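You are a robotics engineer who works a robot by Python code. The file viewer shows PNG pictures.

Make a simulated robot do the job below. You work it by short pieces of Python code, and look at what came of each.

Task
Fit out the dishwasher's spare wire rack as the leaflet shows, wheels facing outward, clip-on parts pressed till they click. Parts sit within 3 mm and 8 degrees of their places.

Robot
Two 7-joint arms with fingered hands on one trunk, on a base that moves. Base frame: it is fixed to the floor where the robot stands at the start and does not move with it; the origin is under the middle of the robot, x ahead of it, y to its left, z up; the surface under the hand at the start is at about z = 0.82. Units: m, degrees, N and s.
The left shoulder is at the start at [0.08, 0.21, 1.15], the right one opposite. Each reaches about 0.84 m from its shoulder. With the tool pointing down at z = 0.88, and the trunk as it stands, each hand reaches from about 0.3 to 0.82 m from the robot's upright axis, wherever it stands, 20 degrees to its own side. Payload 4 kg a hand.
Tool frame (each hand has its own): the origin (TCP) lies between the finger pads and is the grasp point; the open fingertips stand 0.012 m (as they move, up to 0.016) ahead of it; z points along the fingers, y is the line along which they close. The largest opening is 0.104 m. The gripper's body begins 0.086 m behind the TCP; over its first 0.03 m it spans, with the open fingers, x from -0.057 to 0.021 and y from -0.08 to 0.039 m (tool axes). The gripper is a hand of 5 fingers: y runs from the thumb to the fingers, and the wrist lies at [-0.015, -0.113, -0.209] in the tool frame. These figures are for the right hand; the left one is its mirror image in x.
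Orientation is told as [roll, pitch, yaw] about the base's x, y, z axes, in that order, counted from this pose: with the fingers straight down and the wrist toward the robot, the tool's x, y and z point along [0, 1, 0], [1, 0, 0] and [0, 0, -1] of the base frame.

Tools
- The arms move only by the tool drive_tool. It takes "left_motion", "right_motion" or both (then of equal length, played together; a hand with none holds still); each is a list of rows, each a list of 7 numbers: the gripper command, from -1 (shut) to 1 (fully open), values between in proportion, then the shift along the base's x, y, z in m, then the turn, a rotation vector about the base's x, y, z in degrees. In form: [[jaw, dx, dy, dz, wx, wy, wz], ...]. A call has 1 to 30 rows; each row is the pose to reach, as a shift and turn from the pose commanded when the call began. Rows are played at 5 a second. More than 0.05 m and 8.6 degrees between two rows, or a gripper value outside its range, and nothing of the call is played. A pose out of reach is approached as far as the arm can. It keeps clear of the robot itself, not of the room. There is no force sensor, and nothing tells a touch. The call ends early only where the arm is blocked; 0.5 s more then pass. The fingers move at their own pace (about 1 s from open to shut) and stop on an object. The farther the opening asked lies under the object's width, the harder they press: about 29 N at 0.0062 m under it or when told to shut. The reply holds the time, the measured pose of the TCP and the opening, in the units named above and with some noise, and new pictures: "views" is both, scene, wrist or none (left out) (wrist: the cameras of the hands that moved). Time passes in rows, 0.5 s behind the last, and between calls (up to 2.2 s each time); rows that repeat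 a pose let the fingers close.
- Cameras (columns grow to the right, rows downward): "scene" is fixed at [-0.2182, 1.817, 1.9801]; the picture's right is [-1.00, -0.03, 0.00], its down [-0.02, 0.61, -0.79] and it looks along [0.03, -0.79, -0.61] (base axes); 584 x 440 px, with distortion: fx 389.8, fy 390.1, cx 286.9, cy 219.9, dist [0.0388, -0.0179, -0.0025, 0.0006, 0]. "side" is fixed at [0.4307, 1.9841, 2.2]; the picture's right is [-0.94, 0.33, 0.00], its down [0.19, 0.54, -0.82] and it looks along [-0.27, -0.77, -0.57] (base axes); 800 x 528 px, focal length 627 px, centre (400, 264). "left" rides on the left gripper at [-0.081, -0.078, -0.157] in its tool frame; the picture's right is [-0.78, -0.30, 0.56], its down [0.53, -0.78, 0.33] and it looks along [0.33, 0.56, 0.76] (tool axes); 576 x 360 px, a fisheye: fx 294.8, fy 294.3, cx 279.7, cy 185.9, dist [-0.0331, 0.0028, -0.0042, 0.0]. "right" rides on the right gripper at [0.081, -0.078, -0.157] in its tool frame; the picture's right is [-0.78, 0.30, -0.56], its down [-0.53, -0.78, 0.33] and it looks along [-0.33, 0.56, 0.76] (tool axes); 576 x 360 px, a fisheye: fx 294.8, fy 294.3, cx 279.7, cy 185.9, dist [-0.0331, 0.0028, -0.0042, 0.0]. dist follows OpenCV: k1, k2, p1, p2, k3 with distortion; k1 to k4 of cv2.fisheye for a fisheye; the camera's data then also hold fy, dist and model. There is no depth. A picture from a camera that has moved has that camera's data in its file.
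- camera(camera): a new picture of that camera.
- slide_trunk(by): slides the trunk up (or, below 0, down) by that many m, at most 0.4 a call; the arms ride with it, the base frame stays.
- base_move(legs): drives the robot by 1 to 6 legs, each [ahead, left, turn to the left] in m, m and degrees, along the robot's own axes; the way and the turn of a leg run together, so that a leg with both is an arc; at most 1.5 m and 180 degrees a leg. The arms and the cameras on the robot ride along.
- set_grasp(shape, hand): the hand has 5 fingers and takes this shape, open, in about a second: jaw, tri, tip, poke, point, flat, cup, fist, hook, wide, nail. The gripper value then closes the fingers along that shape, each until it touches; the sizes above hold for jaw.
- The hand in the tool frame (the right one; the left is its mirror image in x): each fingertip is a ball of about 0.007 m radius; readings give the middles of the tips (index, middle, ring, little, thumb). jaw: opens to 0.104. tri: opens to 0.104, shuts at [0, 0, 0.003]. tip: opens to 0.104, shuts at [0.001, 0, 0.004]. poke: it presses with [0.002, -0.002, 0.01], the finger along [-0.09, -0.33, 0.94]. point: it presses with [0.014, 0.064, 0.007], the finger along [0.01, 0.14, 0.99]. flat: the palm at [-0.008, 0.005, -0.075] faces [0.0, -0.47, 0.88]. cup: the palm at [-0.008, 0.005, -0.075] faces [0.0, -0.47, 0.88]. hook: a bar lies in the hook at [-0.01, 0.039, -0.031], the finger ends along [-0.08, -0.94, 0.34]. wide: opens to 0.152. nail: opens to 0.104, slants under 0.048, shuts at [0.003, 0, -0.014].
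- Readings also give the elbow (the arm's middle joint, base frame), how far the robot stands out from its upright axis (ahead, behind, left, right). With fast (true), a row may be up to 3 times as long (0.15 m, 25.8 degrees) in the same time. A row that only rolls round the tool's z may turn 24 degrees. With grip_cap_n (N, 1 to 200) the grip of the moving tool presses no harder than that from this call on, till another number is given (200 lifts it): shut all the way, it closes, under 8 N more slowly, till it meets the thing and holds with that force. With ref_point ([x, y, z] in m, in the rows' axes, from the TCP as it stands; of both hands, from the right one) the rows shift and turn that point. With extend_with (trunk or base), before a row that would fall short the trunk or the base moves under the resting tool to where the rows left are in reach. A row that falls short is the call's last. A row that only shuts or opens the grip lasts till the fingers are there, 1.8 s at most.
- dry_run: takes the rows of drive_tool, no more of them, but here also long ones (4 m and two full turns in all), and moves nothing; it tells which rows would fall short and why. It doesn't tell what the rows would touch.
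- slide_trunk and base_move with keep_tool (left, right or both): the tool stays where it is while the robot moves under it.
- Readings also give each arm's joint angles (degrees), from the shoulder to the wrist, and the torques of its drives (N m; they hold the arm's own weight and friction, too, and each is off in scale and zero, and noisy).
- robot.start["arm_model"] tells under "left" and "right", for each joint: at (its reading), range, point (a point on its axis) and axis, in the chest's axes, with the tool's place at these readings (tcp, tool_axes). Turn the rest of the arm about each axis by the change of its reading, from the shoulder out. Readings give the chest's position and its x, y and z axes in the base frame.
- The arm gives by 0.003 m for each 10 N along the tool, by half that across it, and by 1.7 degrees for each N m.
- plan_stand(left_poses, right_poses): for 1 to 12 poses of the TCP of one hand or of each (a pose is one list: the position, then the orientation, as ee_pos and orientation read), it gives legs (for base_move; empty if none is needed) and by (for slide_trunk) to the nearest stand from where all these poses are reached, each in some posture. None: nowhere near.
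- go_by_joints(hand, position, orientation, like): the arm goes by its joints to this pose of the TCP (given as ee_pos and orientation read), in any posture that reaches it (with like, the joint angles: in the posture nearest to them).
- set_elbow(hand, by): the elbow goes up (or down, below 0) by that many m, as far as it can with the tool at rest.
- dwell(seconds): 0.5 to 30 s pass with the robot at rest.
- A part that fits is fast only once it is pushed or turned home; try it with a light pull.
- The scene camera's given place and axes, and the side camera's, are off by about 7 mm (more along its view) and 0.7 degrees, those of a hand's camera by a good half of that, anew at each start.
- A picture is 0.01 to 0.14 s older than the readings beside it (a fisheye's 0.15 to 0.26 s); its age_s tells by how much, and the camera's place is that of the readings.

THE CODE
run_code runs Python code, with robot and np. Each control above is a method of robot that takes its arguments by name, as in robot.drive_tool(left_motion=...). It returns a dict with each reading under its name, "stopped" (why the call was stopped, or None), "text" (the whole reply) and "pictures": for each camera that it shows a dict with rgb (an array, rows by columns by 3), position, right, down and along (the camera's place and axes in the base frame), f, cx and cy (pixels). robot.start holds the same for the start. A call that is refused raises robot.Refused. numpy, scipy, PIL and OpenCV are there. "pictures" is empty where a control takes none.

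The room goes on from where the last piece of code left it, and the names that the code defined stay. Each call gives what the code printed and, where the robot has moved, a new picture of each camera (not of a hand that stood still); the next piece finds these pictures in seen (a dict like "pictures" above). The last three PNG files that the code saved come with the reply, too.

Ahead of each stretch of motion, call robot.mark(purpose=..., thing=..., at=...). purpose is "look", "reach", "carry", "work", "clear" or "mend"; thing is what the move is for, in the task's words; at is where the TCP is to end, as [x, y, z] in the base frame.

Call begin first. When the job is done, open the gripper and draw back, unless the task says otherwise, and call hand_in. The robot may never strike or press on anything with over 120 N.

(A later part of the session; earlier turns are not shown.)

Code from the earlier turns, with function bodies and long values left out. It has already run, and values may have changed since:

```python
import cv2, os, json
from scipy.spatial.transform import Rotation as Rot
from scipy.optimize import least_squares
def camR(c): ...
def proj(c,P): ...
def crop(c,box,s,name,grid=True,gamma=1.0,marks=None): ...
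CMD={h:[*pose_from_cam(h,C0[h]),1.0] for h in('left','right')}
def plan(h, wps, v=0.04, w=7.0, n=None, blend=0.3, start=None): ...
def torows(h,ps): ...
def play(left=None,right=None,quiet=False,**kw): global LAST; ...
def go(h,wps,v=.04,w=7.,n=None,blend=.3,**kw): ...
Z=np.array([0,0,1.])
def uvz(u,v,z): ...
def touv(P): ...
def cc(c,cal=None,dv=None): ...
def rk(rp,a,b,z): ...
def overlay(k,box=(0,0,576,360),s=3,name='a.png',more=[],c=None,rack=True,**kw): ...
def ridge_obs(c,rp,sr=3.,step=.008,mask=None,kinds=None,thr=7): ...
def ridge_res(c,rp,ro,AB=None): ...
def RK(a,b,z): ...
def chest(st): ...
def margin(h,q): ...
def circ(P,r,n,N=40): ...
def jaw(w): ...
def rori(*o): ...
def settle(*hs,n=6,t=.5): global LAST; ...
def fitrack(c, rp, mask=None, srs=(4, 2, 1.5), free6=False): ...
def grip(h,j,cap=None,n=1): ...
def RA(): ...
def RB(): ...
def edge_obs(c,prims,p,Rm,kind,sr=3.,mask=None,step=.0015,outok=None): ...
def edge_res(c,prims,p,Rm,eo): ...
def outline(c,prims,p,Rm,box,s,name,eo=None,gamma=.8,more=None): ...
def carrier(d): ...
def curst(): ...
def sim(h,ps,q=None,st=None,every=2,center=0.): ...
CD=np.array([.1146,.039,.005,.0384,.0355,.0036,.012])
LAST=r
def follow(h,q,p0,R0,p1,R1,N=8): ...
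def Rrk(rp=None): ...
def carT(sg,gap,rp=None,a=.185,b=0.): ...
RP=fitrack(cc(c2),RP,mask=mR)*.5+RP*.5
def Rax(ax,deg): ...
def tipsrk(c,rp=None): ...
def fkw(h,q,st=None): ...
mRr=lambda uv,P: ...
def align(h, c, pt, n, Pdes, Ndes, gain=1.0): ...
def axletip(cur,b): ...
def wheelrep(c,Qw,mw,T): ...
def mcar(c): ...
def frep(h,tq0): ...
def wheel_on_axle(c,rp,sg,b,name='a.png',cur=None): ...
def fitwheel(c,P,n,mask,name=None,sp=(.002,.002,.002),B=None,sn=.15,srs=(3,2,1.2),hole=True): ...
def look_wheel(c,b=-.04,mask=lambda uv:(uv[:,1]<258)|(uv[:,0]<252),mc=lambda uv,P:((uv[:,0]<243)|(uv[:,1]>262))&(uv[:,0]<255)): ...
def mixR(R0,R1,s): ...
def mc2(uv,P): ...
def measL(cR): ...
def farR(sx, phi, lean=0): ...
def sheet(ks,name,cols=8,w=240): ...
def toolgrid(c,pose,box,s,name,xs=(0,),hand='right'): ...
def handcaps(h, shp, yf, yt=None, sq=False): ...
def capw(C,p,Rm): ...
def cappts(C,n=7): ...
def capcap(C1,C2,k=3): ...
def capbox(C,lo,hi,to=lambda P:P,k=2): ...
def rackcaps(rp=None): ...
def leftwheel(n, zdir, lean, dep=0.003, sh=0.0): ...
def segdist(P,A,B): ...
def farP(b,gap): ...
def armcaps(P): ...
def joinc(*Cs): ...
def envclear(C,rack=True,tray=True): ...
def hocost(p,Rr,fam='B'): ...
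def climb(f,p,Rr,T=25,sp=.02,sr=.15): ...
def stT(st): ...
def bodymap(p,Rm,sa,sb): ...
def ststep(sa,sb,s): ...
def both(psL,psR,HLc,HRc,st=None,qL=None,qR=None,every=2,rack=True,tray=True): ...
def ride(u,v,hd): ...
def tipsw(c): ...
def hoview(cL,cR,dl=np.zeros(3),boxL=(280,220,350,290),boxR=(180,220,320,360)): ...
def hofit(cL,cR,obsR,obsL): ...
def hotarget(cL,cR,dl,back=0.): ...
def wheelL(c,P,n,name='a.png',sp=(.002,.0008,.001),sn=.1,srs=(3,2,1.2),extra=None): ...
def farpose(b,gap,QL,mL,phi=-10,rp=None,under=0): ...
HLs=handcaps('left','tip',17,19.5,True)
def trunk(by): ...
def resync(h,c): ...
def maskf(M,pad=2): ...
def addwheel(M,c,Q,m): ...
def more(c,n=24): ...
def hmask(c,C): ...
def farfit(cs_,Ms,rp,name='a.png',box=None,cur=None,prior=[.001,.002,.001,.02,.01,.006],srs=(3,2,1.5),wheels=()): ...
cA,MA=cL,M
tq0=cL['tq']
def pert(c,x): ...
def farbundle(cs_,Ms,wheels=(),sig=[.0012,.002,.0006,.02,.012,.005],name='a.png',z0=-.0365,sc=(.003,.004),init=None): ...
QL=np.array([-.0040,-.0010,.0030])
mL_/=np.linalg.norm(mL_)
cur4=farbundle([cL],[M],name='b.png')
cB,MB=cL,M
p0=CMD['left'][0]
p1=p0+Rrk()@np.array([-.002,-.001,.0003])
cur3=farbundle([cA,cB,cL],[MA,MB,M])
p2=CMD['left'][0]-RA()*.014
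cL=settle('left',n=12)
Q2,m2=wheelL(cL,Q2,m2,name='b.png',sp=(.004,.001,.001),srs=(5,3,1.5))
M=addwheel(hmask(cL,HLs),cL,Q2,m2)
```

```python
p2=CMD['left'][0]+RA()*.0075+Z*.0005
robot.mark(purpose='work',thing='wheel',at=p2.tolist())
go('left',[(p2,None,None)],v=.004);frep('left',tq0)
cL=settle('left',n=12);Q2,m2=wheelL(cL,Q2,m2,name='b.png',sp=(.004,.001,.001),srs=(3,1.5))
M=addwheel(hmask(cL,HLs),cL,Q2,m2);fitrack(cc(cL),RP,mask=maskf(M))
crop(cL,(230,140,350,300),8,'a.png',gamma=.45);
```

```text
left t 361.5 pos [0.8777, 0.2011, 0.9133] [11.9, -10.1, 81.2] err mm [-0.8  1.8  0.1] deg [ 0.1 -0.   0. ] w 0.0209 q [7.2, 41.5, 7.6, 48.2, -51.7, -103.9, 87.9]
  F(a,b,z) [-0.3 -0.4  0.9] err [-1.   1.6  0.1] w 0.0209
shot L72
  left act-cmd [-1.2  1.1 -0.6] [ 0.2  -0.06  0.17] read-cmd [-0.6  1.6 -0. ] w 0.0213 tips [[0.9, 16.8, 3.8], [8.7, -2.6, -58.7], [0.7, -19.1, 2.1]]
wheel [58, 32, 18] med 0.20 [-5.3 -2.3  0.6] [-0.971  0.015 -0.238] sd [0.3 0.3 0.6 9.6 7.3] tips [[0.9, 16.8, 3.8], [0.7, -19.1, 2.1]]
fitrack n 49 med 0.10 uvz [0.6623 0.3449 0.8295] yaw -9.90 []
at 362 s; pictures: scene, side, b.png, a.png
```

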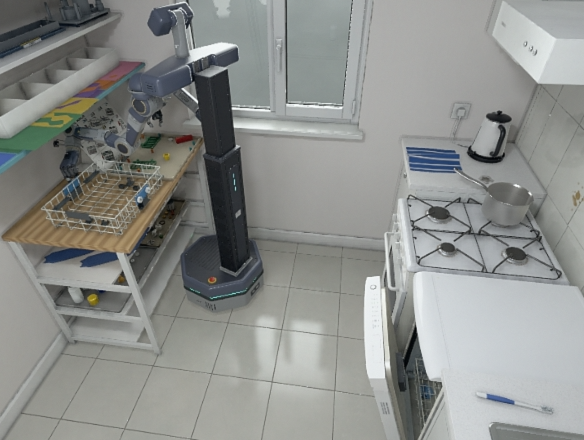

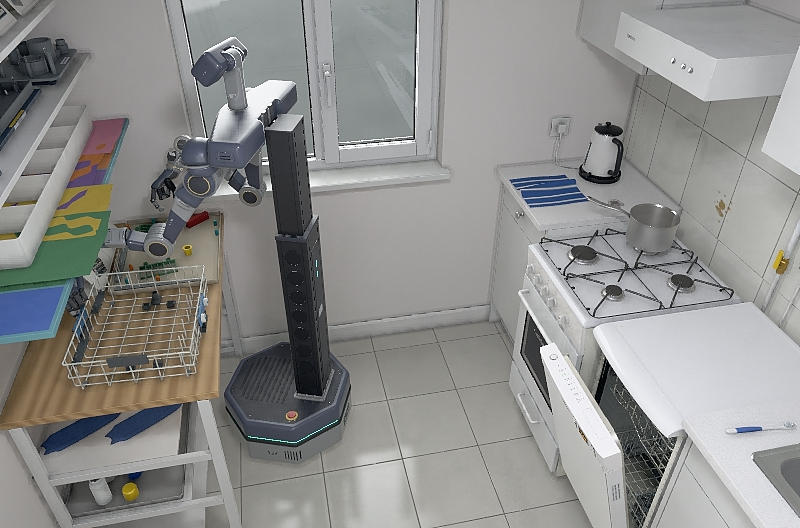

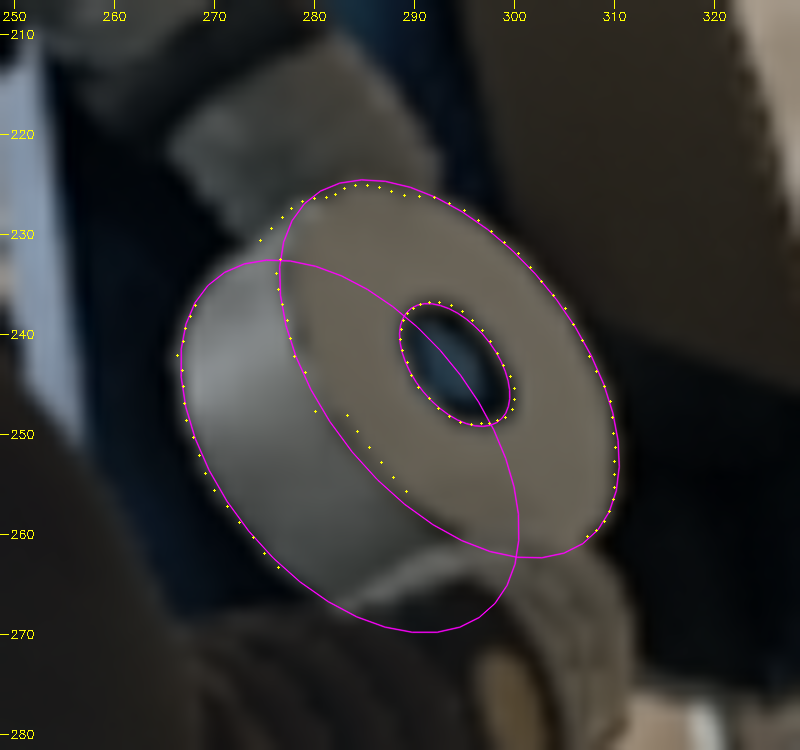

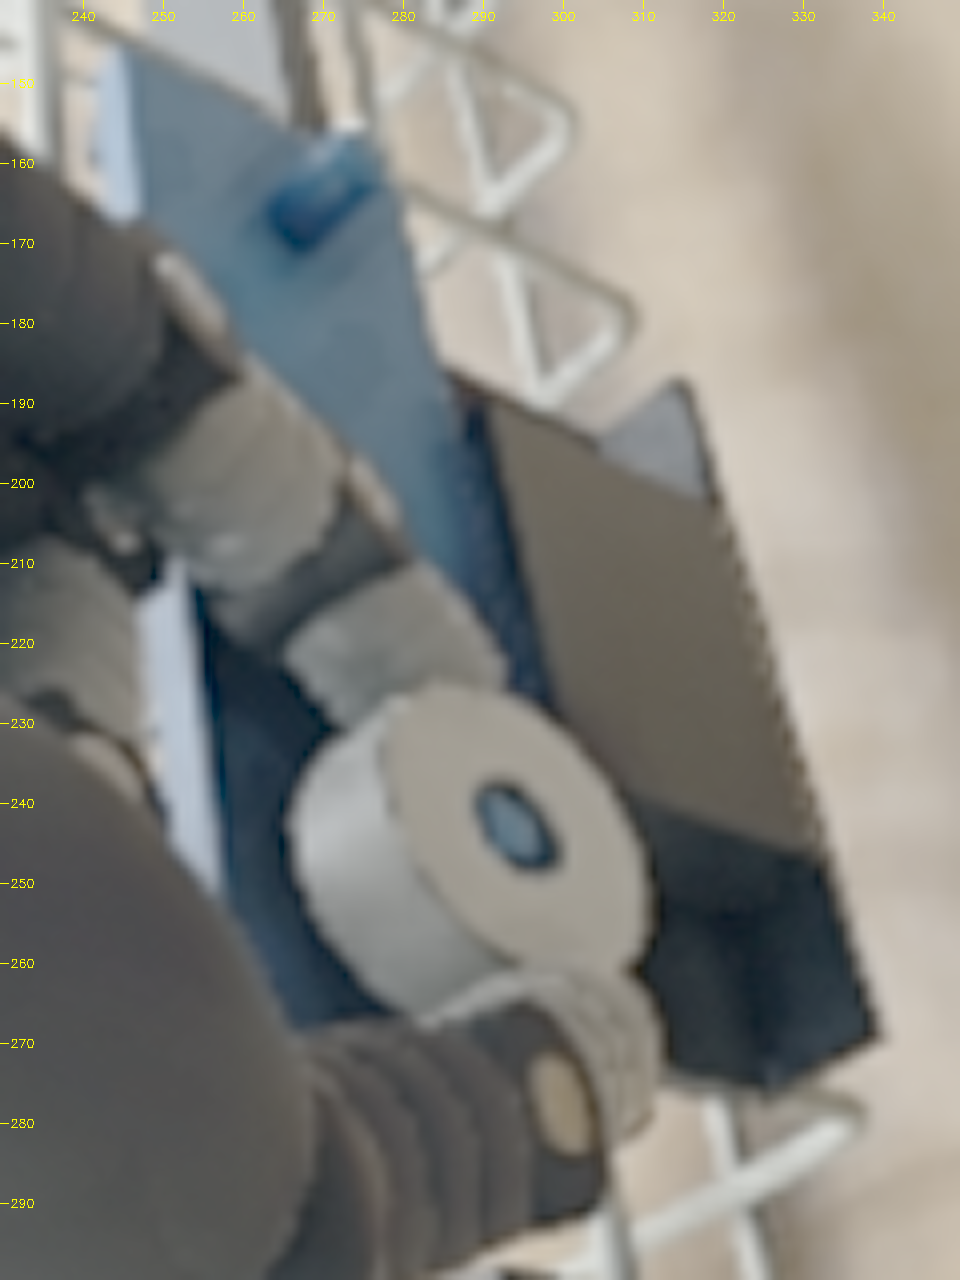

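```python
st=curst();qL=np.array(LAST['left_joint angles']);qR=np.array(LAST['right_joint angles']);pl,Rl,Pl=fkw('left',qL);LARM=joinc(armcaps(Pl),capw(HLs,pl,Rl))
def chestbox(C,st):
    cp,Cc=chest(st);return capbox(C,(-.2,-.17,-.09),(.09,.17,.12),lambda P:(P-cp)@Cc,1)[0][1]
def carcaps(sg): return (['plate']*3+['wheel']*2+['slot']*2,np.array([RK(sg*.185,-.055,z) for z in(.064,.08,.097)]+[RK(sg*.19,b,.0795) for b in(-.04,.04)]+[RK(sg*.187,-.04,z) for z in(.03,.05)]),np.array([RK(sg*.185,.055,z) for z in(.064,.08,.097)]+[RK(sg*.191,b,.0795) for b in(-.04,.04)]+[RK(sg*.187,.04,z) for z in(.03,.05)]),np.array([.003]*3+[.014]*2+[.009]*2))
FT=[(.16,.052),(.12,.082),(.08,.052),(.04,.082),(-.04,.052),(-.08,.082),(-.12,.052),(-.16,.082)]
def ftcaps(): return (['ftine']*8,np.array([RK(-.1275,b,0) for b,h in FT]),np.array([RK(-.1275,b,h) for b,h in FT]),np.full(8,.002))
RC=joinc(rackcaps(),carcaps(-1),ftcaps());HO_=handcaps('right','tri',20,22)
out=[]
for b_ in(-.10,-.14,-.18):
  for roll in(0,15,30):
    for pitch in(-15,0,20):
      Rm=Rax(RB(),-pitch)@rori(roll,0,0);p=RK(-.176,b_,.103)-Rm@[0,0,.002]
      m,q,P=follow('right',qR,*CMD['right'][:2],p,Rm,6);C=joinc(armcaps(P),capw(HO_,p,Rm))
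      print(b_,roll,pitch,round(m),q.round(0),'rack',capcap(capw(HO_,p,Rm),RC,1)[0],'left',capcap(C,LARM,1)[0],'chest',chestbox(joinc(capw(HO_,p,Rm),(['fore'],P[3:4],P[5:6],np.array([.047]))),st),touv(P[3]).round(2))
```

```text
-0.1 0 -15 14 [-56.  45. -56.  73.  14. -99.  87.] rack ('md0', 'top', 10.0) left ('fore', 'upper', -21.1) chest 33.8 [ 0.42 -0.05  1.1 ]
-0.1 0 0 15 [ -64.   37.  -49.   75.  -10. -100.   87.] rack ('md0', 'top', 10.0) left ('palm', 'elbow', 31.2) chest 46.3 [ 0.37 -0.04  1.07]
-0.1 0 20 15 [ -73.   32.  -50.   71.  -33. -100.   93.] rack ('md0', 'top', 9.9) left ('palm', 'elbow', 52.4) chest 91.9 [ 0.34 -0.04  1.06]
-0.1 15 -15 20 [-47.  34. -55.  85.   7. -90.  90.] rack ('ix0', 'top', 9.9) left ('fore', 'upper', -9.9) chest 32.3 [ 0.39 -0.09  1.06]
-0.1 15 0 23 [-53.  28. -56.  87. -14. -89.  93.] rack ('ix0', 'top', 9.9) left ('palm', 'elbow', 37.0) chest 50.7 [ 0.36 -0.09  1.05]
-0.1 15 20 23 [  26.  -33. -100.   83.  -82.  -52.   79.] rack ('ix0', 'top', 9.8) left ('palm', 'elbow', 51.7) chest 101.6 [ 0.12 -0.04  1.07]
-0.1 30 -15 21 [-37.  22. -57.  93.  -0. -75.  93.] rack ('ix0', 'top', 10.1) left ('cam', 'upper', 3.0) chest 58.0 [ 0.34 -0.14  1.04]
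-0.1 30 0 24 [-36.  18. -66.  94. -20. -72.  98.] rack ('ix0', 'top', 10.0) left ('palm', 'elbow', 36.7) chest 75.4 [ 0.32 -0.14  1.03]
-0.1 30 20 23 [ 14. -33. -82.  89. -78. -31.  84.] rack ('ix0', 'top', 10.0) left ('palm', 'elbow', 52.3) chest 113.9 [ 0.09 -0.06  1.07]
-0.14 0 -15 13 [ -49.   38.  -55.   82.    9. -102.   83.] rack ('md0', 'top', 10.0) left ('fore', 'upper', -22.2) chest 23.3 [ 0.4  -0.08  1.08]
-0.14 0 0 13 [ -58.   30.  -50.   85.  -15. -102.   83.] rack ('md0', 'top', 10.0) left ('palm', 'elbow', 29.7) chest 39.6 [ 0.36 -0.08  1.05]
-0.14 0 20 22 [  28.  -37. -101.   81.  -88.  -63.   71.] rack ('md0', 'top', 9.9) left ('palm', 'elbow', 47.1) chest 91.2 [ 0.11 -0.02  1.08]
-0.14 15 -15 20 [-40.  27. -56.  93.   3. -91.  85.] rack ('ix0', 'top', 9.9) left ('cam', 'upper', 8.4) chest 37.2 [ 0.36 -0.12  1.05]
-0.14 15 0 22 [-42.  21. -61.  95. -18. -89.  88.] rack ('ix0', 'top', 9.9) left ('palm', 'elbow', 29.5) chest 50.7 [ 0.34 -0.13  1.04]
-0.14 15 20 22 [ 15. -28. -91.  91. -76. -53.  76.] rack ('ix0', 'top', 9.8) left ('palm', 'elbow', 48.5) chest 101.6 [ 0.11 -0.08  1.06]
-0.14 30 -15 21 [-26.  14. -61. 100.  -2. -75.  85.] rack ('ix0', 'top', 10.1) left ('cam', 'upper', -0.1) chest 62.9 [ 0.3  -0.16  1.03]
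-0.14 30 0 23 [-19.   6. -72. 101. -25. -68.  87.] rack ('ix0', 'top', 10.0) left ('palm', 'elbow', 33.5) chest 75.5 [ 0.26 -0.17  1.02]
-0.14 30 20 22 [ 11. -44. -64.  96. -75. -17.  70.] rack ('ix0', 'top', 10.0) left ('palm', 'elbow', 50.1) chest 73.8 [ 0.05 -0.04  1.11]
-0.18 0 -15 11 [ -43.   30.  -55.   91.    3. -104.   77.] rack ('md0', 'top', 10.0) left ('fore', 'upper', -4.4) chest 26.9 [ 0.38 -0.11  1.06]
-0.18 0 0 13 [ -50.   23.  -53.   94.  -19. -102.   78.] rack ('md0', 'top', 10.0) left ('palm', 'elbow', 29.9) chest 39.6 [ 0.34 -0.11  1.04]
-0.18 0 20 21 [ 18. -31. -95.  90. -82. -65.  69.] rack ('md0', 'top', 9.9) left ('palm', 'elbow', 48.8) chest 91.2 [ 0.11 -0.06  1.06]
-0.18 15 -15 19 [-30.  19. -58. 101.  -1. -92.  78.] rack ('rg2', 'top', 9.0) left ('cam', 'upper', 0.5) chest 43.6 [ 0.33 -0.15  1.03]
-0.18 15 0 22 [-27.  13. -69. 103. -22. -86.  82.] rack ('ix0', 'top', 9.9) left ('palm', 'elbow', 33.9) chest 50.7 [ 0.3  -0.16  1.03]
-0.18 15 20 21 [  2. -29. -76.  99. -74. -49.  74.] rack ('ix0', 'top', 9.8) left ('palm', 'elbow', 52.2) chest 101.6 [ 0.09 -0.1   1.06]
-0.18 30 -15 20 [-13.   2. -63. 107.  -5. -74.  71.] rack ('rg2', 'top', -0.0) left ('cam', 'upper', 16.2) chest 68.9 [ 0.24 -0.16  1.02]
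-0.18 30 0 23 [ -1. -20. -67. 108. -29. -54.  58.] rack ('rg2', 'top', 6.7) left ('palm', 'elbow', 44.6) chest 76.2 [ 0.13 -0.12  1.04]
-0.18 30 20 17 [  9. -49. -54. 102. -46.  -9.  39.] rack ('ix0', 'top', 10.0) left ('palm', 'elbow', 59.9) chest 51.7 [ 0.03 -0.04  1.13]
at 362 s; pictures: none, as the robot has not moved
```

```python
RBr=Rax(RB(),-10)@rori(20,0,0);pBr=RK(-.178,-.14,.104)-RBr@[0,0,.002]
psR=plan('right',[(uvz(.47,.04,.985),mixR(CMD['right'][1],RBr,.7),None),(pBr+Z*.03-RB()*.012,RBr,jaw(.03)),(pBr,RBr,None,.012)],v=.035,w=7)
o=sim('right',psR,every=0)
for i,(q,P,p,Rm) in enumerate(o):
    C=joinc(armcaps(P),capw(HO_,p,Rm));print(i,q.round(0),round(margin('right',q)),capcap(capw(HO_,p,Rm),RC,1)[0],capcap(C,LARM,1)[0],chestbox(capw(HO_,p,Rm),st),envclear(C,False))
print(robot.dry_run(right_motion=torows('right',psR))['text'])
```

```text
0 [ 19.  13. -24. 114.  31. -98.  10.] 17 ('ix0', 'top', 268.6) ('ix0', 'elbow', 270.0) 223.5 (110, 'tray')
1 [ 18.   7. -25. 119.  27. -96.  10.] 19 ('ix0', 'top', 247.5) ('ix0', 'elbow', 248.4) 196.4 (106, 'tray')
2 [ 16.  -1. -28. 124.  22. -91.  10.] 23 ('ix0', 'top', 219.5) ('ix0', 'elbow', 220.7) 161.9 (102, 'tray')
3 [ 13. -10. -30. 129.  15. -85.  10.] 18 ('ix0', 'top', 191.6) ('cam', 'upper', 193.8) 128.7 (98, 'tray')
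4 [  9. -19. -33. 131.   7. -78.  10.] 16 ('ix0', 'top', 163.8) ('cam', 'upper', 168.2) 97.1 (93, 'tray')
5 [  5. -27. -37. 133.  -1. -69.  12.] 14 ('ix0', 'top', 136.2) ('cam', 'upper', 146.4) 68.5 (89, 'tray')
6 [  2. -35. -42. 132. -12. -60.  16.] 15 ('ix0', 'top', 108.3) ('ix2', 'elbow', 123.5) 47.7 (85, 'tray')
7 [  2. -39. -49. 129. -22. -54.  22.] 18 ('ix0', 'top', 79.5) ('ix2', 'elbow', 100.3) 38.6 (80, 'tray')
8 [  4. -41. -57. 124. -32. -50.  28.] 23 ('ix0', 'top', 52.1) ('ix2', 'elbow', 76.2) 38.8 (75, 'tray')
9 [  9. -43. -65. 118. -41. -47.  33.] 23 ('md0', 'top', 33.6) ('palm', 'elbow', 51.9) 43.7 (75, 'tray')
10 [ 13. -45. -71. 112. -50. -44.  38.] 21 ('md0', 'top', 26.7) ('palm', 'elbow', 33.1) 50.5 (85, 'tray')
11 [ 18. -47. -75. 106. -59. -42.  44.] 19 ('th0', 'top', 24.2) ('palm', 'elbow', 24.6) 57.6 (104, 'tray')
12 [ 20. -48. -77. 101. -63. -40.  48.] 18 ('md0', 'top', 18.4) ('palm', 'elbow', 26.8) 67.1 (102, 'tray')
13 [ 20. -47. -76.  99. -64. -38.  50.] 19 ('md0', 'top', 11.2) ('palm', 'elbow', 32.3) 78.2 (95, 'tray')
14 [ 21. -47. -76.  97. -65. -37.  51.] 19 ('md0', 'top', 8.6) ('palm', 'elbow', 37.1) 86.5 (90, 'tray')
15 [ 21. -47. -76.  97. -65. -37.  52.] 19 ('ix0', 'top', 8.2) ('palm', 'elbow', 38.8) 89.3 (89, 'tray')
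every row is in reach
right fingertips at the last pose, as now bent (base frame): [[0.52, 0.171, 0.938], [0.519, 0.153, 0.932], [0.472, 0.125, 0.976], [0.469, 0.113, 0.978], [0.468, 0.17, 0.927]]
at 362 s; pictures: scene, side
```

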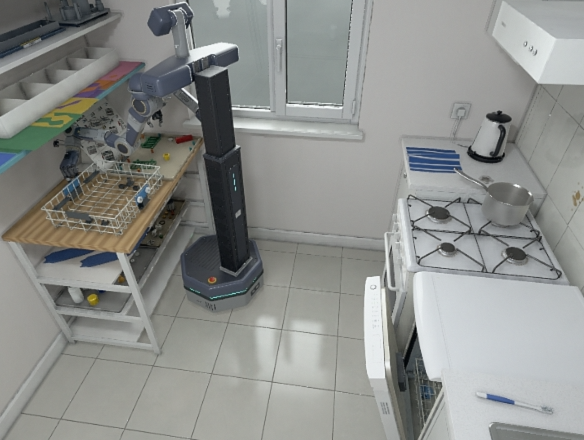

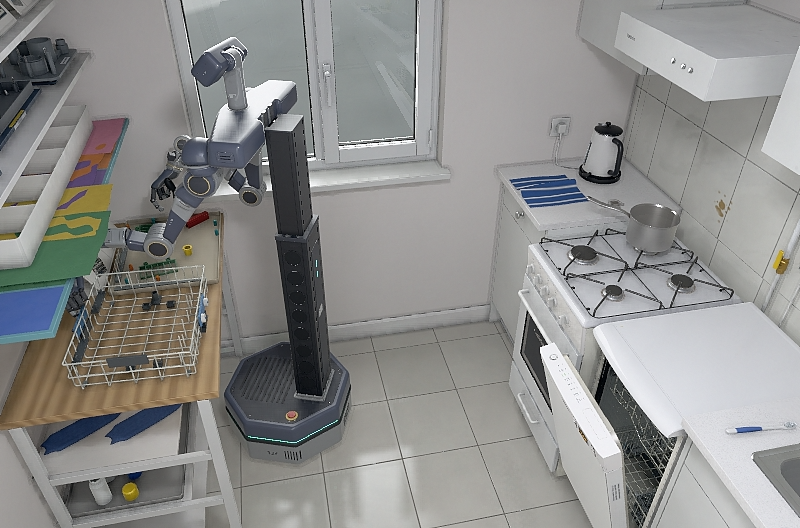

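```python
psR=plan('right',[(uvz(.47,.04,.985),mixR(CMD['right'][1],RBr,.7),None),(pBr+Z*.028-RB()*.012,RBr,jaw(.03)),(pBr+Z*.016,RBr,None,.012)],v=.035,w=7)
robot.mark(purpose='reach',thing='rack',at=pBr.tolist())
r=play(right=psR);print(touv(r['right_elbow']),touv(r['left_elbow']))
cR=settle('right');Mr=hmask(cR,HO_);rp_=fitrack(cc(cR),RP,mask=maskf(Mr));print(tipsrk(cR,rp_))
overlay(cR['name'],s=2,name='a.png',c=cc(cR));
```

```text
right t 365.8 pos [0.4942, 0.1655, 0.9498] [19.9, -9.9, -9.7] err mm [-0.6  0.6 -0.9] deg [-0.1  0.1  0.1] w 0.0303 q [18.4, -34.8, -87.2, 98.5, -60.3, -50.4, 59.0]
[ 0.09269487 -0.05318863  1.0735    ] [0.57429701 0.18930957 1.087     ]
shot R82
  right act-cmd [ 0.3  0.4 -0.5] [-0.23  0.01 -0.  ] read-cmd [-0.8  0.6 -1.2] w 0.0303 tips [[9.6, 21.7, 4.3], [-8.9, 21.7, 4.1], [-0.2, -23.1, 3.2]]
fitrack n 725 med 0.12 uvz [0.6588 0.3467 0.829 ] yaw -10.03 []
[[-154.0, -130.3, 124.1], [-152.9, -147.8, 118.2], [-197.7, -140.1, 114.1]]
at 366 s; pictures: scene, right, side, a.png
```

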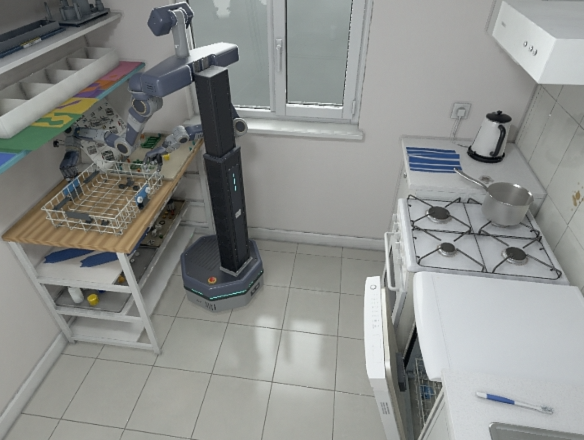

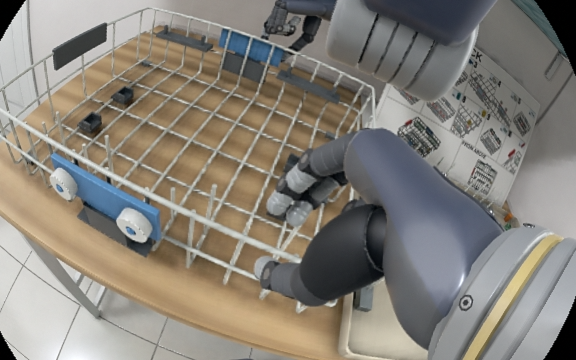

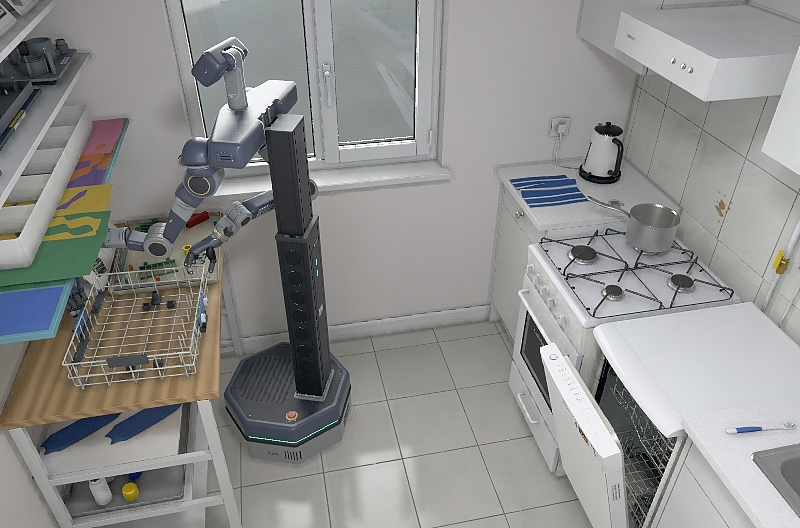

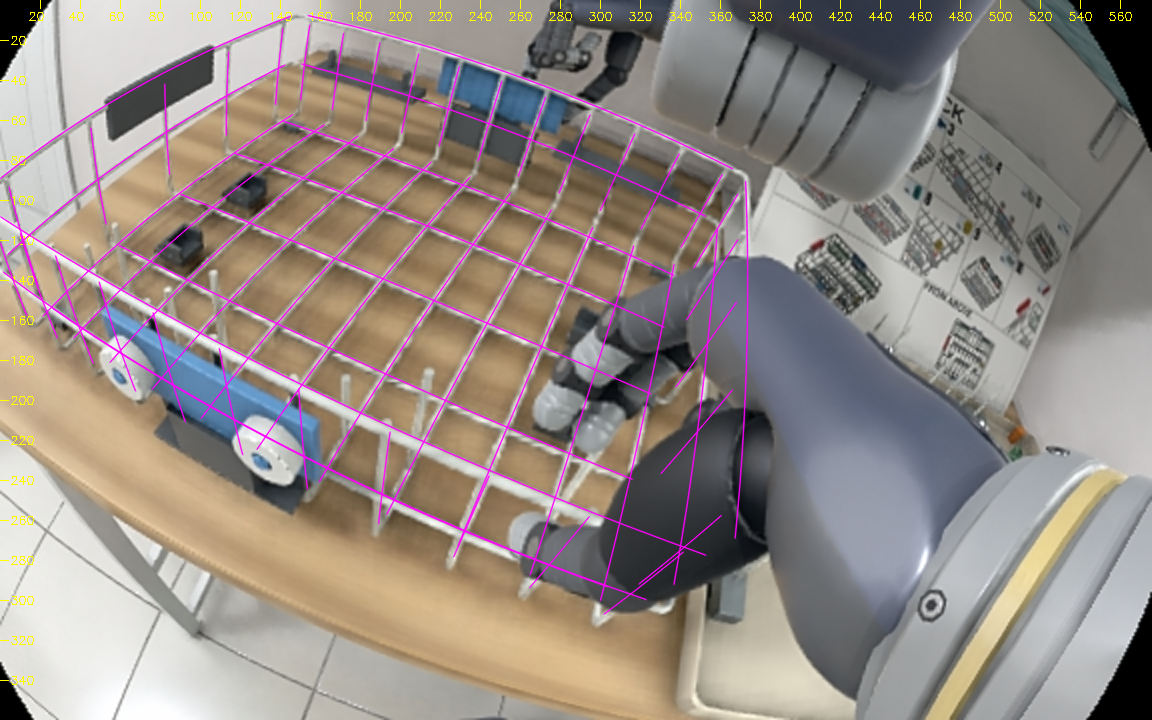

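```python
RP[:2]=rp_[:2];RP[3]=rp_[3]
p=CMD['right'][0]-Z*.017
robot.mark(purpose='reach',thing='rack',at=p.tolist())
go('right',[(p,None,jaw(.022))],v=.01);grip('right',-1,16);tqR=np.array(LAST['right_joint torques']);print(np.array(LAST['right_fingertips'])[[0,1,4]]*1e3)
p2=CMD['left'][0]-RA()*.0135
robot.mark(purpose='work',thing='wheel',at=p2.tolist())
go('left',[(p2,None,None)],v=.005);frep('left',tq0);frep('right',tqR)
cL=settle('left',n=12);M=addwheel(hmask(cL,HLs),cL,Q2,m2);fitrack(cc(cL),RP,mask=maskf(M))
crop(cL,(230,140,350,300),8,'a.png',gamma=.45);
```

```text
right t 367.5 pos [0.494, 0.1653, 0.9333] [19.9, -9.9, -9.6] err mm [-0.8  0.4 -0.4] deg [-0.1  0.1  0.2] w 0.0203 q [17.6, -33.7, -85.6, 96.0, -60.8, -48.2, 61.7]
right t 369.0 pos [0.4941, 0.166, 0.9291] [19.7, -9.9, -9.7] err mm [-0.7  1.1 -4.6] deg [-0.3  0.1  0.1] w 0.0001 q [17.6, -33.7, -85.5, 95.6, -61.0, -48.2, 62.1]
[[ 7.4  5.7  4.1]
 [-9.2  3.4  1.6]
 [-0.6 -6.4  1.9]]
left t 370.5 pos [0.8703, 0.2017, 0.9143] [11.1, -10.2, 80.7] err mm [5.1 0.  1.1] deg [ 0.1 -0.8 -0.6] w 0.0207 q [6.7, 38.9, 7.4, 52.7, -51.6, -104.3, 86.9]
  F(a,b,z) [13.6  0.1  0.2] err [5.1 0.9 1.1] w 0.0207
  F(a,b,z) [-7.  -0.7 -3.1] err [-3.7  0.7 -6. ] w 0.0001
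shot L73
  left act-cmd [ 6.4 -0.6 -0.1] [ 0.02 -0.76 -0.64] read-cmd [5.1 0.  1.1] w 0.0207 tips [[0.9, 16.8, 3.8], [8.7, -2.6, -58.7], [-0.8, -18.8, 3.0]]
fitrack n 48 med 0.11 uvz [0.6599 0.345  0.8288] yaw -10.13 []
at 371 s; pictures: scene, right, left, side, a.png
```

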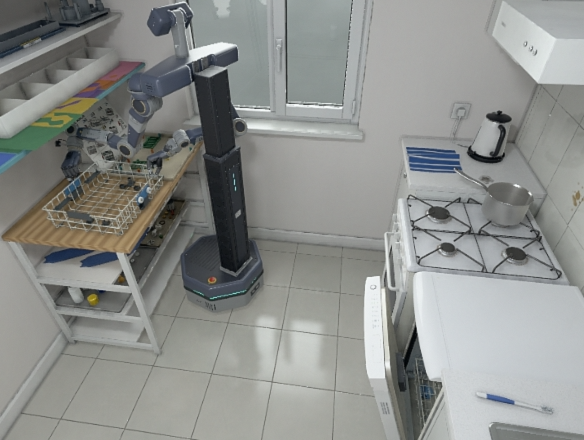

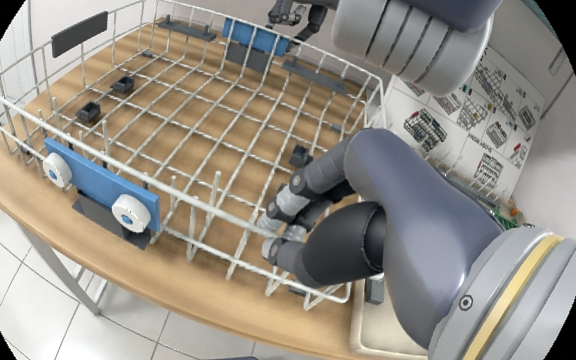

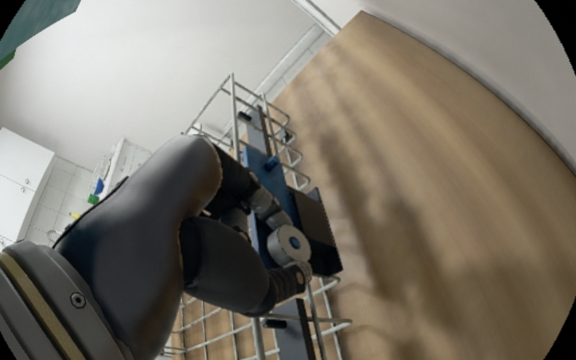

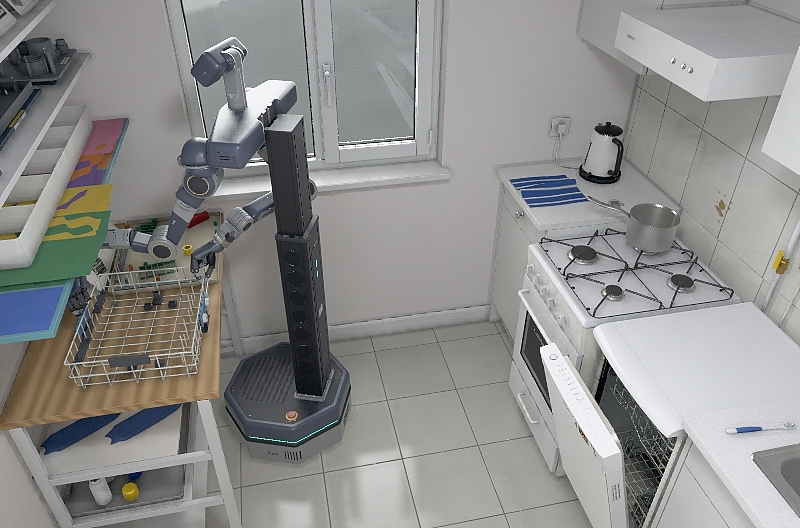

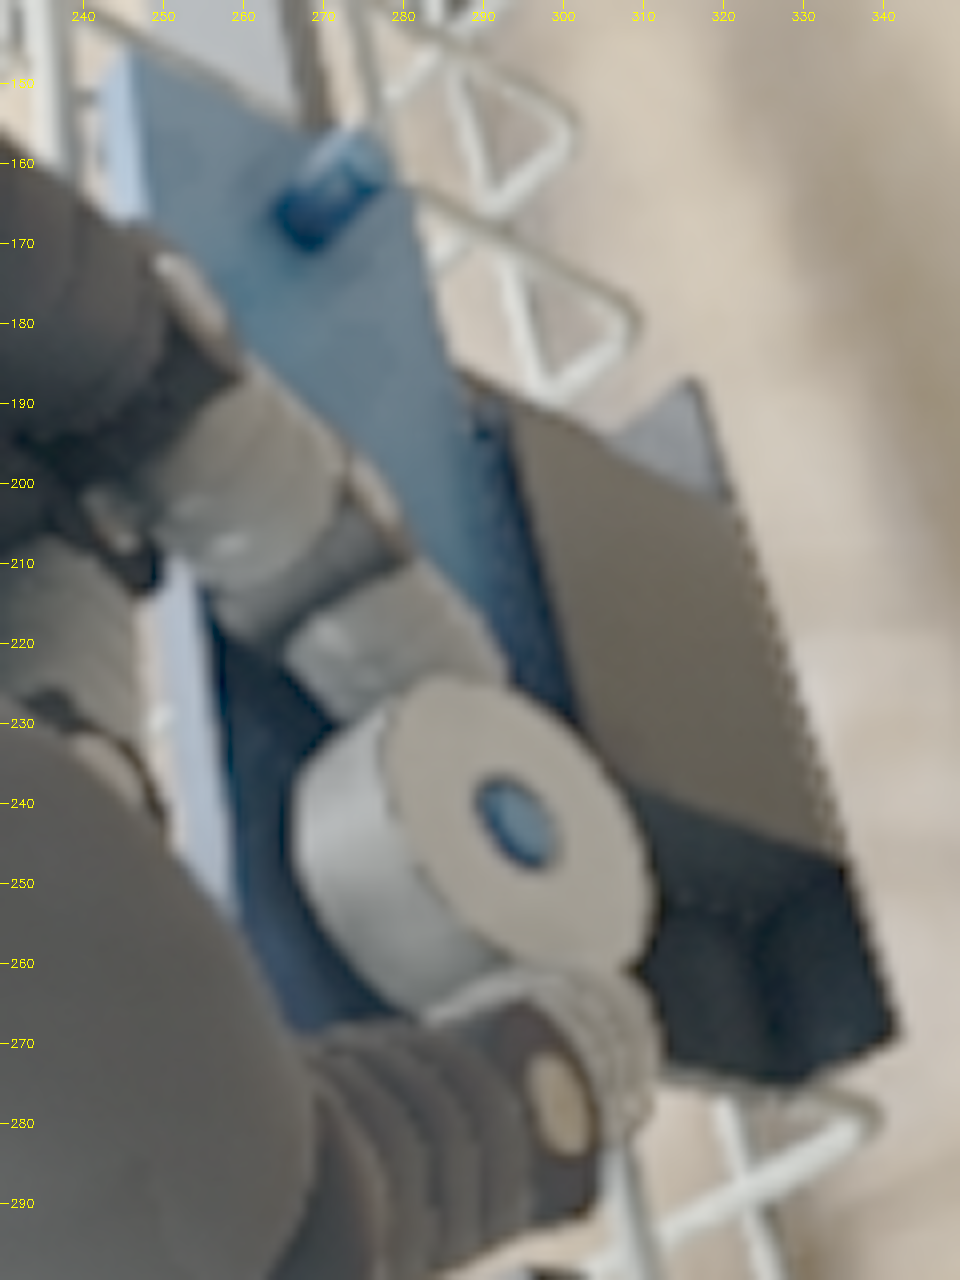

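```python
p2=CMD['left'][0]+RA()*.0135
robot.mark(purpose='work',thing='wheel',at=p2.tolist())
go('left',[(p2,None,None)],v=.005);frep('left',tq0);frep('right',tqR)
cL,cR=settle('left','right',n=12);M=addwheel(hmask(cL,HLs),cL,Q2,m2);fitrack(cc(cL),RP,mask=maskf(M));fitrack(cc(cR),RP,mask=maskf(Mr),free6=True)
crop(cL,(230,140,350,300),8,'a.png',gamma=.45);
```

```text
left t 372.3 pos [0.8772, 0.2, 0.9135] [11.9, -10.1, 81.2] err mm [-1.3  0.7  0.3] deg [ 0.1 -0.   0. ] w 0.0206 q [7.3, 41.7, 7.6, 47.8, -51.7, -103.8, 88.1]
  F(a,b,z) [-0.1 -0.4  0.4] err [-1.4  0.5  0.3] w 0.0206
  F(a,b,z) [-0.7 -1.6 -1.3] err [-0.9 -0.3 -3.5] w 0.0001
shot L74
  left act-cmd [-1.1  0.6 -1.7] [ 0.16 -0.    0.14] read-cmd [-1.3  0.6  0.3] w 0.0206 tips [[0.9, 16.8, 3.8], [8.7, -2.6, -58.7], [-0.4, -18.1, 2.7]]
shot R83
  right act-cmd [-0.1  0.6 -1.4] [-0.29 -0.09 -0.09] read-cmd [-1.  -0.1 -3.5] w 0.0001 tips [[10.2, 3.4, 3.7], [-8.4, -0.5, 0.9], [-0.4, -7.3, 2.4]]
fitrack n 51 med 0.10 uvz [0.6595 0.3442 0.8281] yaw -9.94 []
fitrack n 662 med 0.11 uvz [0.6551 0.3468 0.8317] yaw -9.75 [-0.08  0.26]
at 373 s; pictures: scene, left, side, a.png
```

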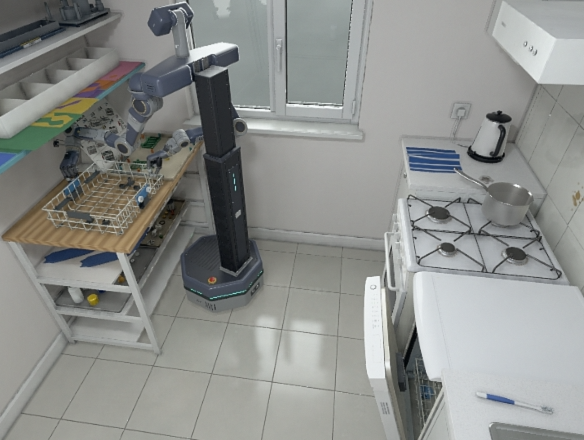

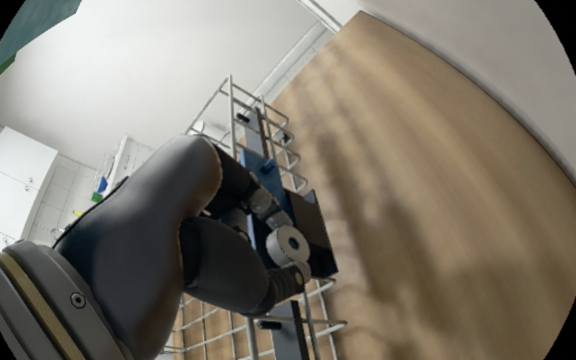

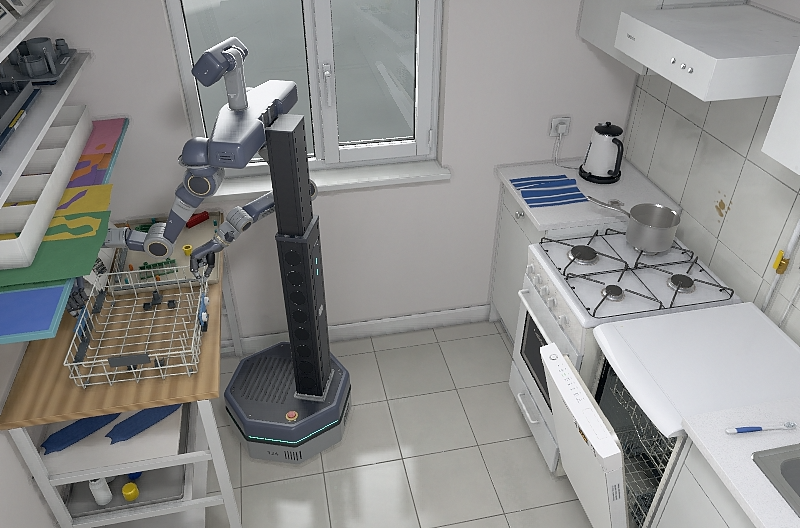

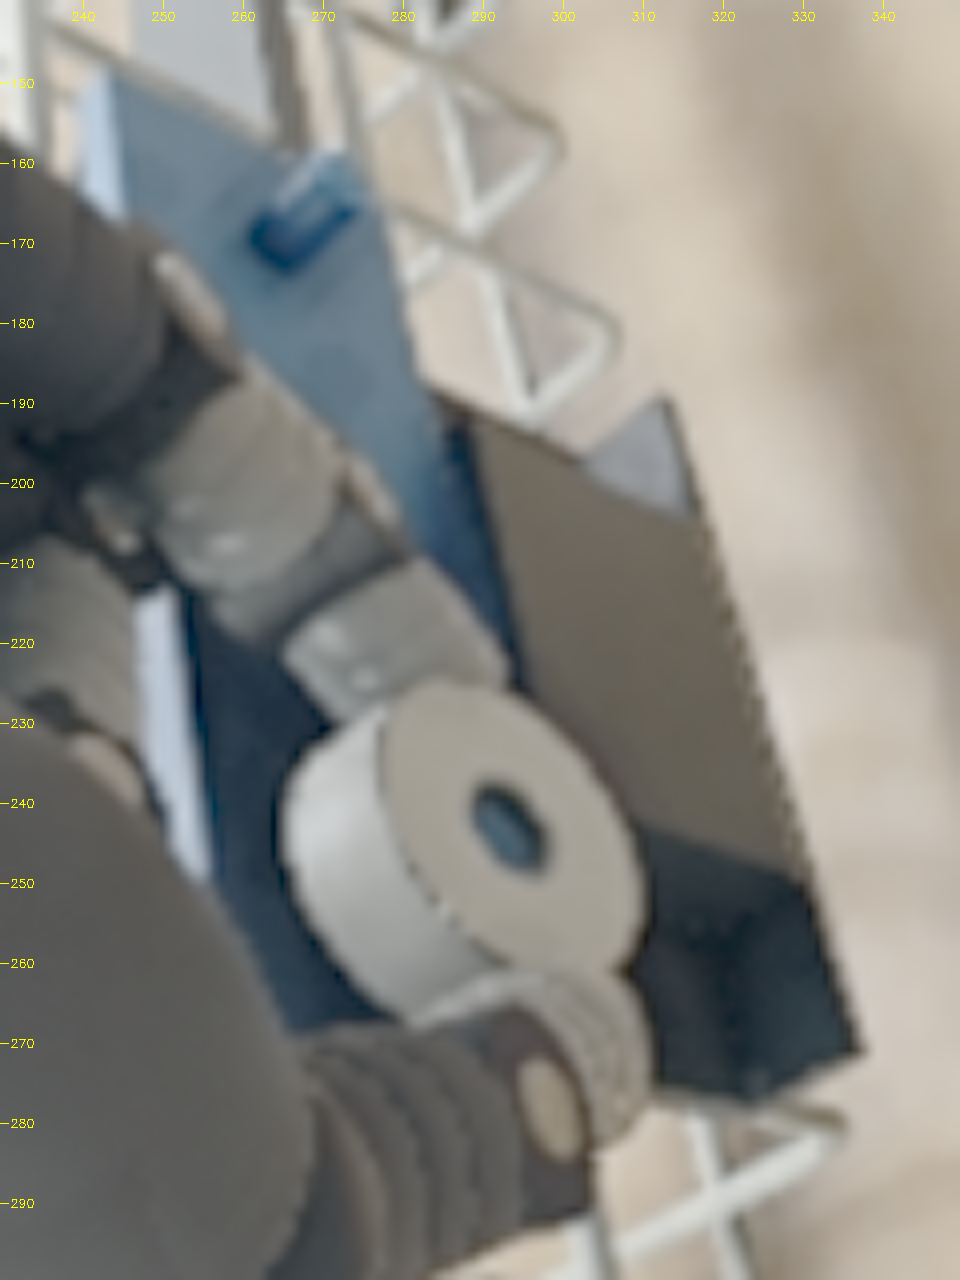

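```python
p1=CMD['left'][0]-RA()*.0035
robot.mark(purpose='mend',thing='wheel',at=p1.tolist())
go('left',[(p1,None,None)],v=.004,quiet=True);frep('left',tq0)
grip('left',jaw(.033),200)
go('left',[(p1+RA()*.0025,None,None)],v=.004)
cL=settle('left',n=12);Q2,m2=wheelL(cL,(-.002,-.001,.003),m2,name='b.png',sp=(.003,.0005,.0007),srs=(4,2.5,1.5))
print('depth',((Q2-cL['tips'][[0,4]])@m2*1e3).round(1))
crop(cL,(230,140,350,300),8,'a.png',gamma=.45);
```

```text
F(a,b,z) [ 0.3 -0.2  0.1] err [-0.4  1.   0.8] w 0.0206
left t 375.1 pos [0.8749, 0.201, 0.9142] [11.9, -10.1, 81.2] err mm [-0.1  1.1  1. ] deg [ 0.1 -0.   0. ] w 0.033 q [7.1, 41.1, 7.6, 48.8, -51.7, -104.1, 87.8]
left t 375.8 pos [0.8762, 0.1999, 0.9146] [11.9, -10.1, 81.2] err mm [-1.3  0.4  1.4] deg [ 0.1 -0.   0. ] w 0.033 q [7.2, 41.6, 7.6, 48.1, -51.7, -104.0, 88.0]
shot L75
  left act-cmd [-0.2  1.8  1.1] [0.21 0.02 0.04] read-cmd [-1.4  0.3  1.3] w 0.033 tips [[-0.4, 24.2, 4.5], [7.9, -3.7, -48.0], [-0.1, -25.8, 2.4]]
wheel [69, 32, 27] med 0.16 [-4.  -1.9  2.7] [-0.978 -0.006 -0.208] sd [0.2 0.2 0.5 7.8 7. ] tips [[-0.4, 24.2, 4.5], [-0.1, -25.8, 2.4]]
depth [4.  3.6]
at 376 s; pictures: scene, left, side, b.png, a.png
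```

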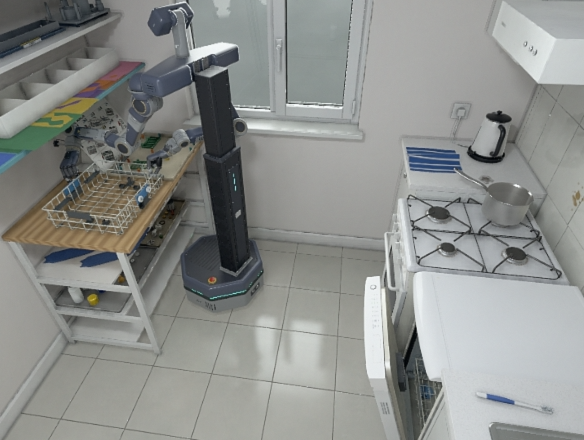

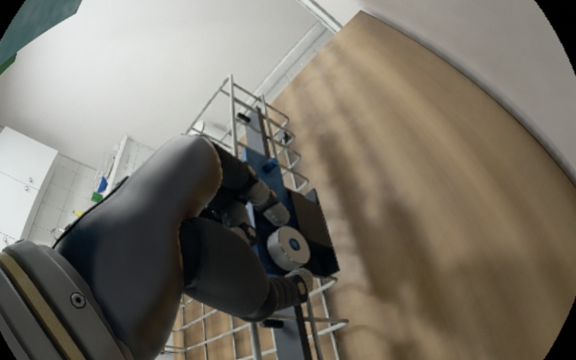

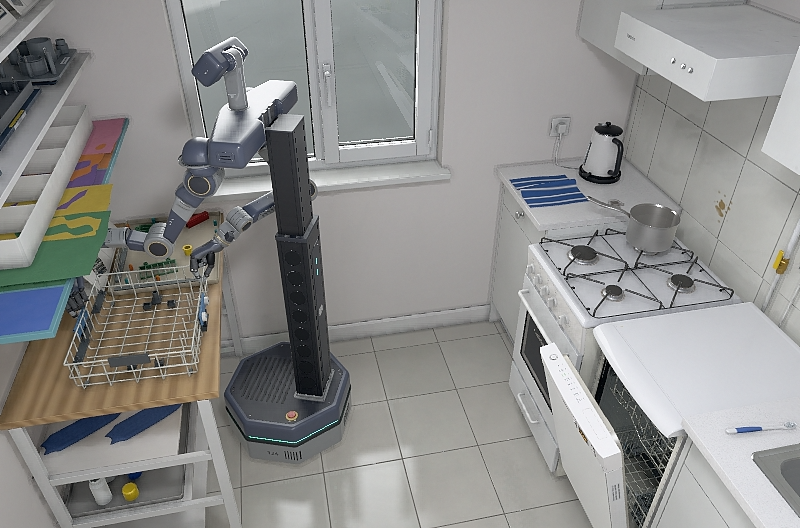

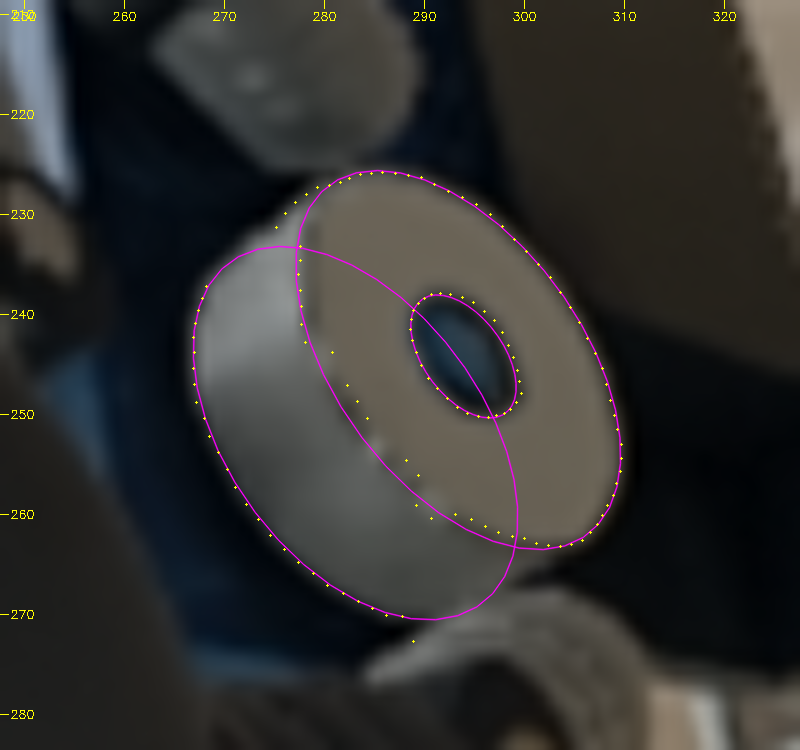

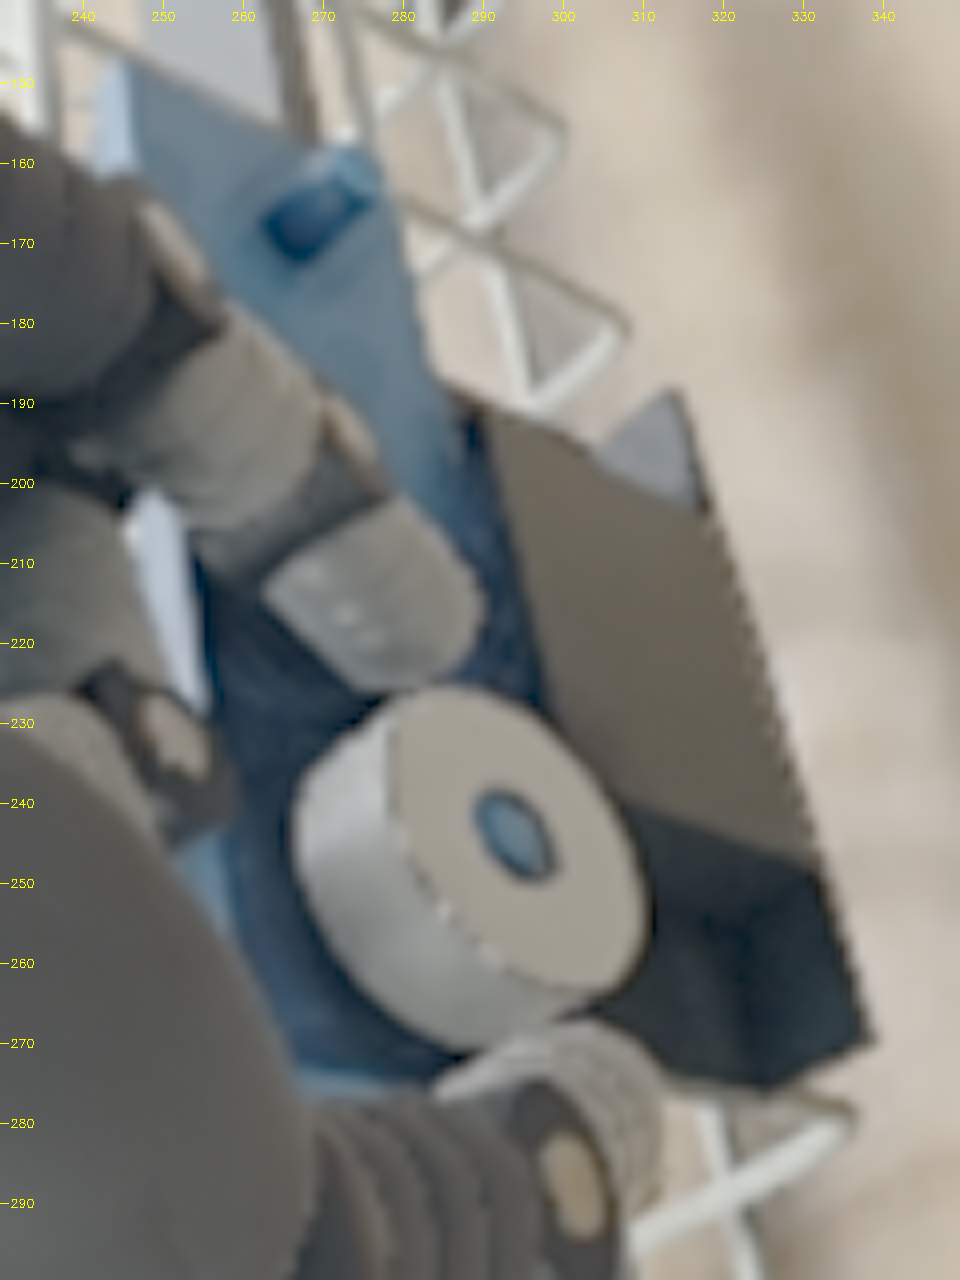

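```python
tp,tR=cL['pose'];p0,Rm,_=CMD['left']
dlat=tR@np.array([0,Q2[1]+.0005,0])
p1=p0+RA()*.0145+dlat
robot.mark(purpose='work',thing='wheel',at=(p1-RA()*.012).tolist())
play(left=plan('left',[(p1,None,None)],v=.006)+[[p1,Rm,jaw(.005)]],quiet=True)
cL=settle('left',n=8);tq0=cL['tq']
crop(cL,(230,140,350,300),8,'a.png',gamma=.45);
```

```text
shot L76
  left act-cmd [0.3 2.  1.3] [ 0.24 -0.12  0.06] read-cmd [0.4 2.8 0.5] w 0.0059 tips [[-0.6, 9.1, 3.9], [8.3, -4.4, -47.5], [0.0, -10.6, 3.1]]
at 379 s; pictures: scene, left, side, a.png
```

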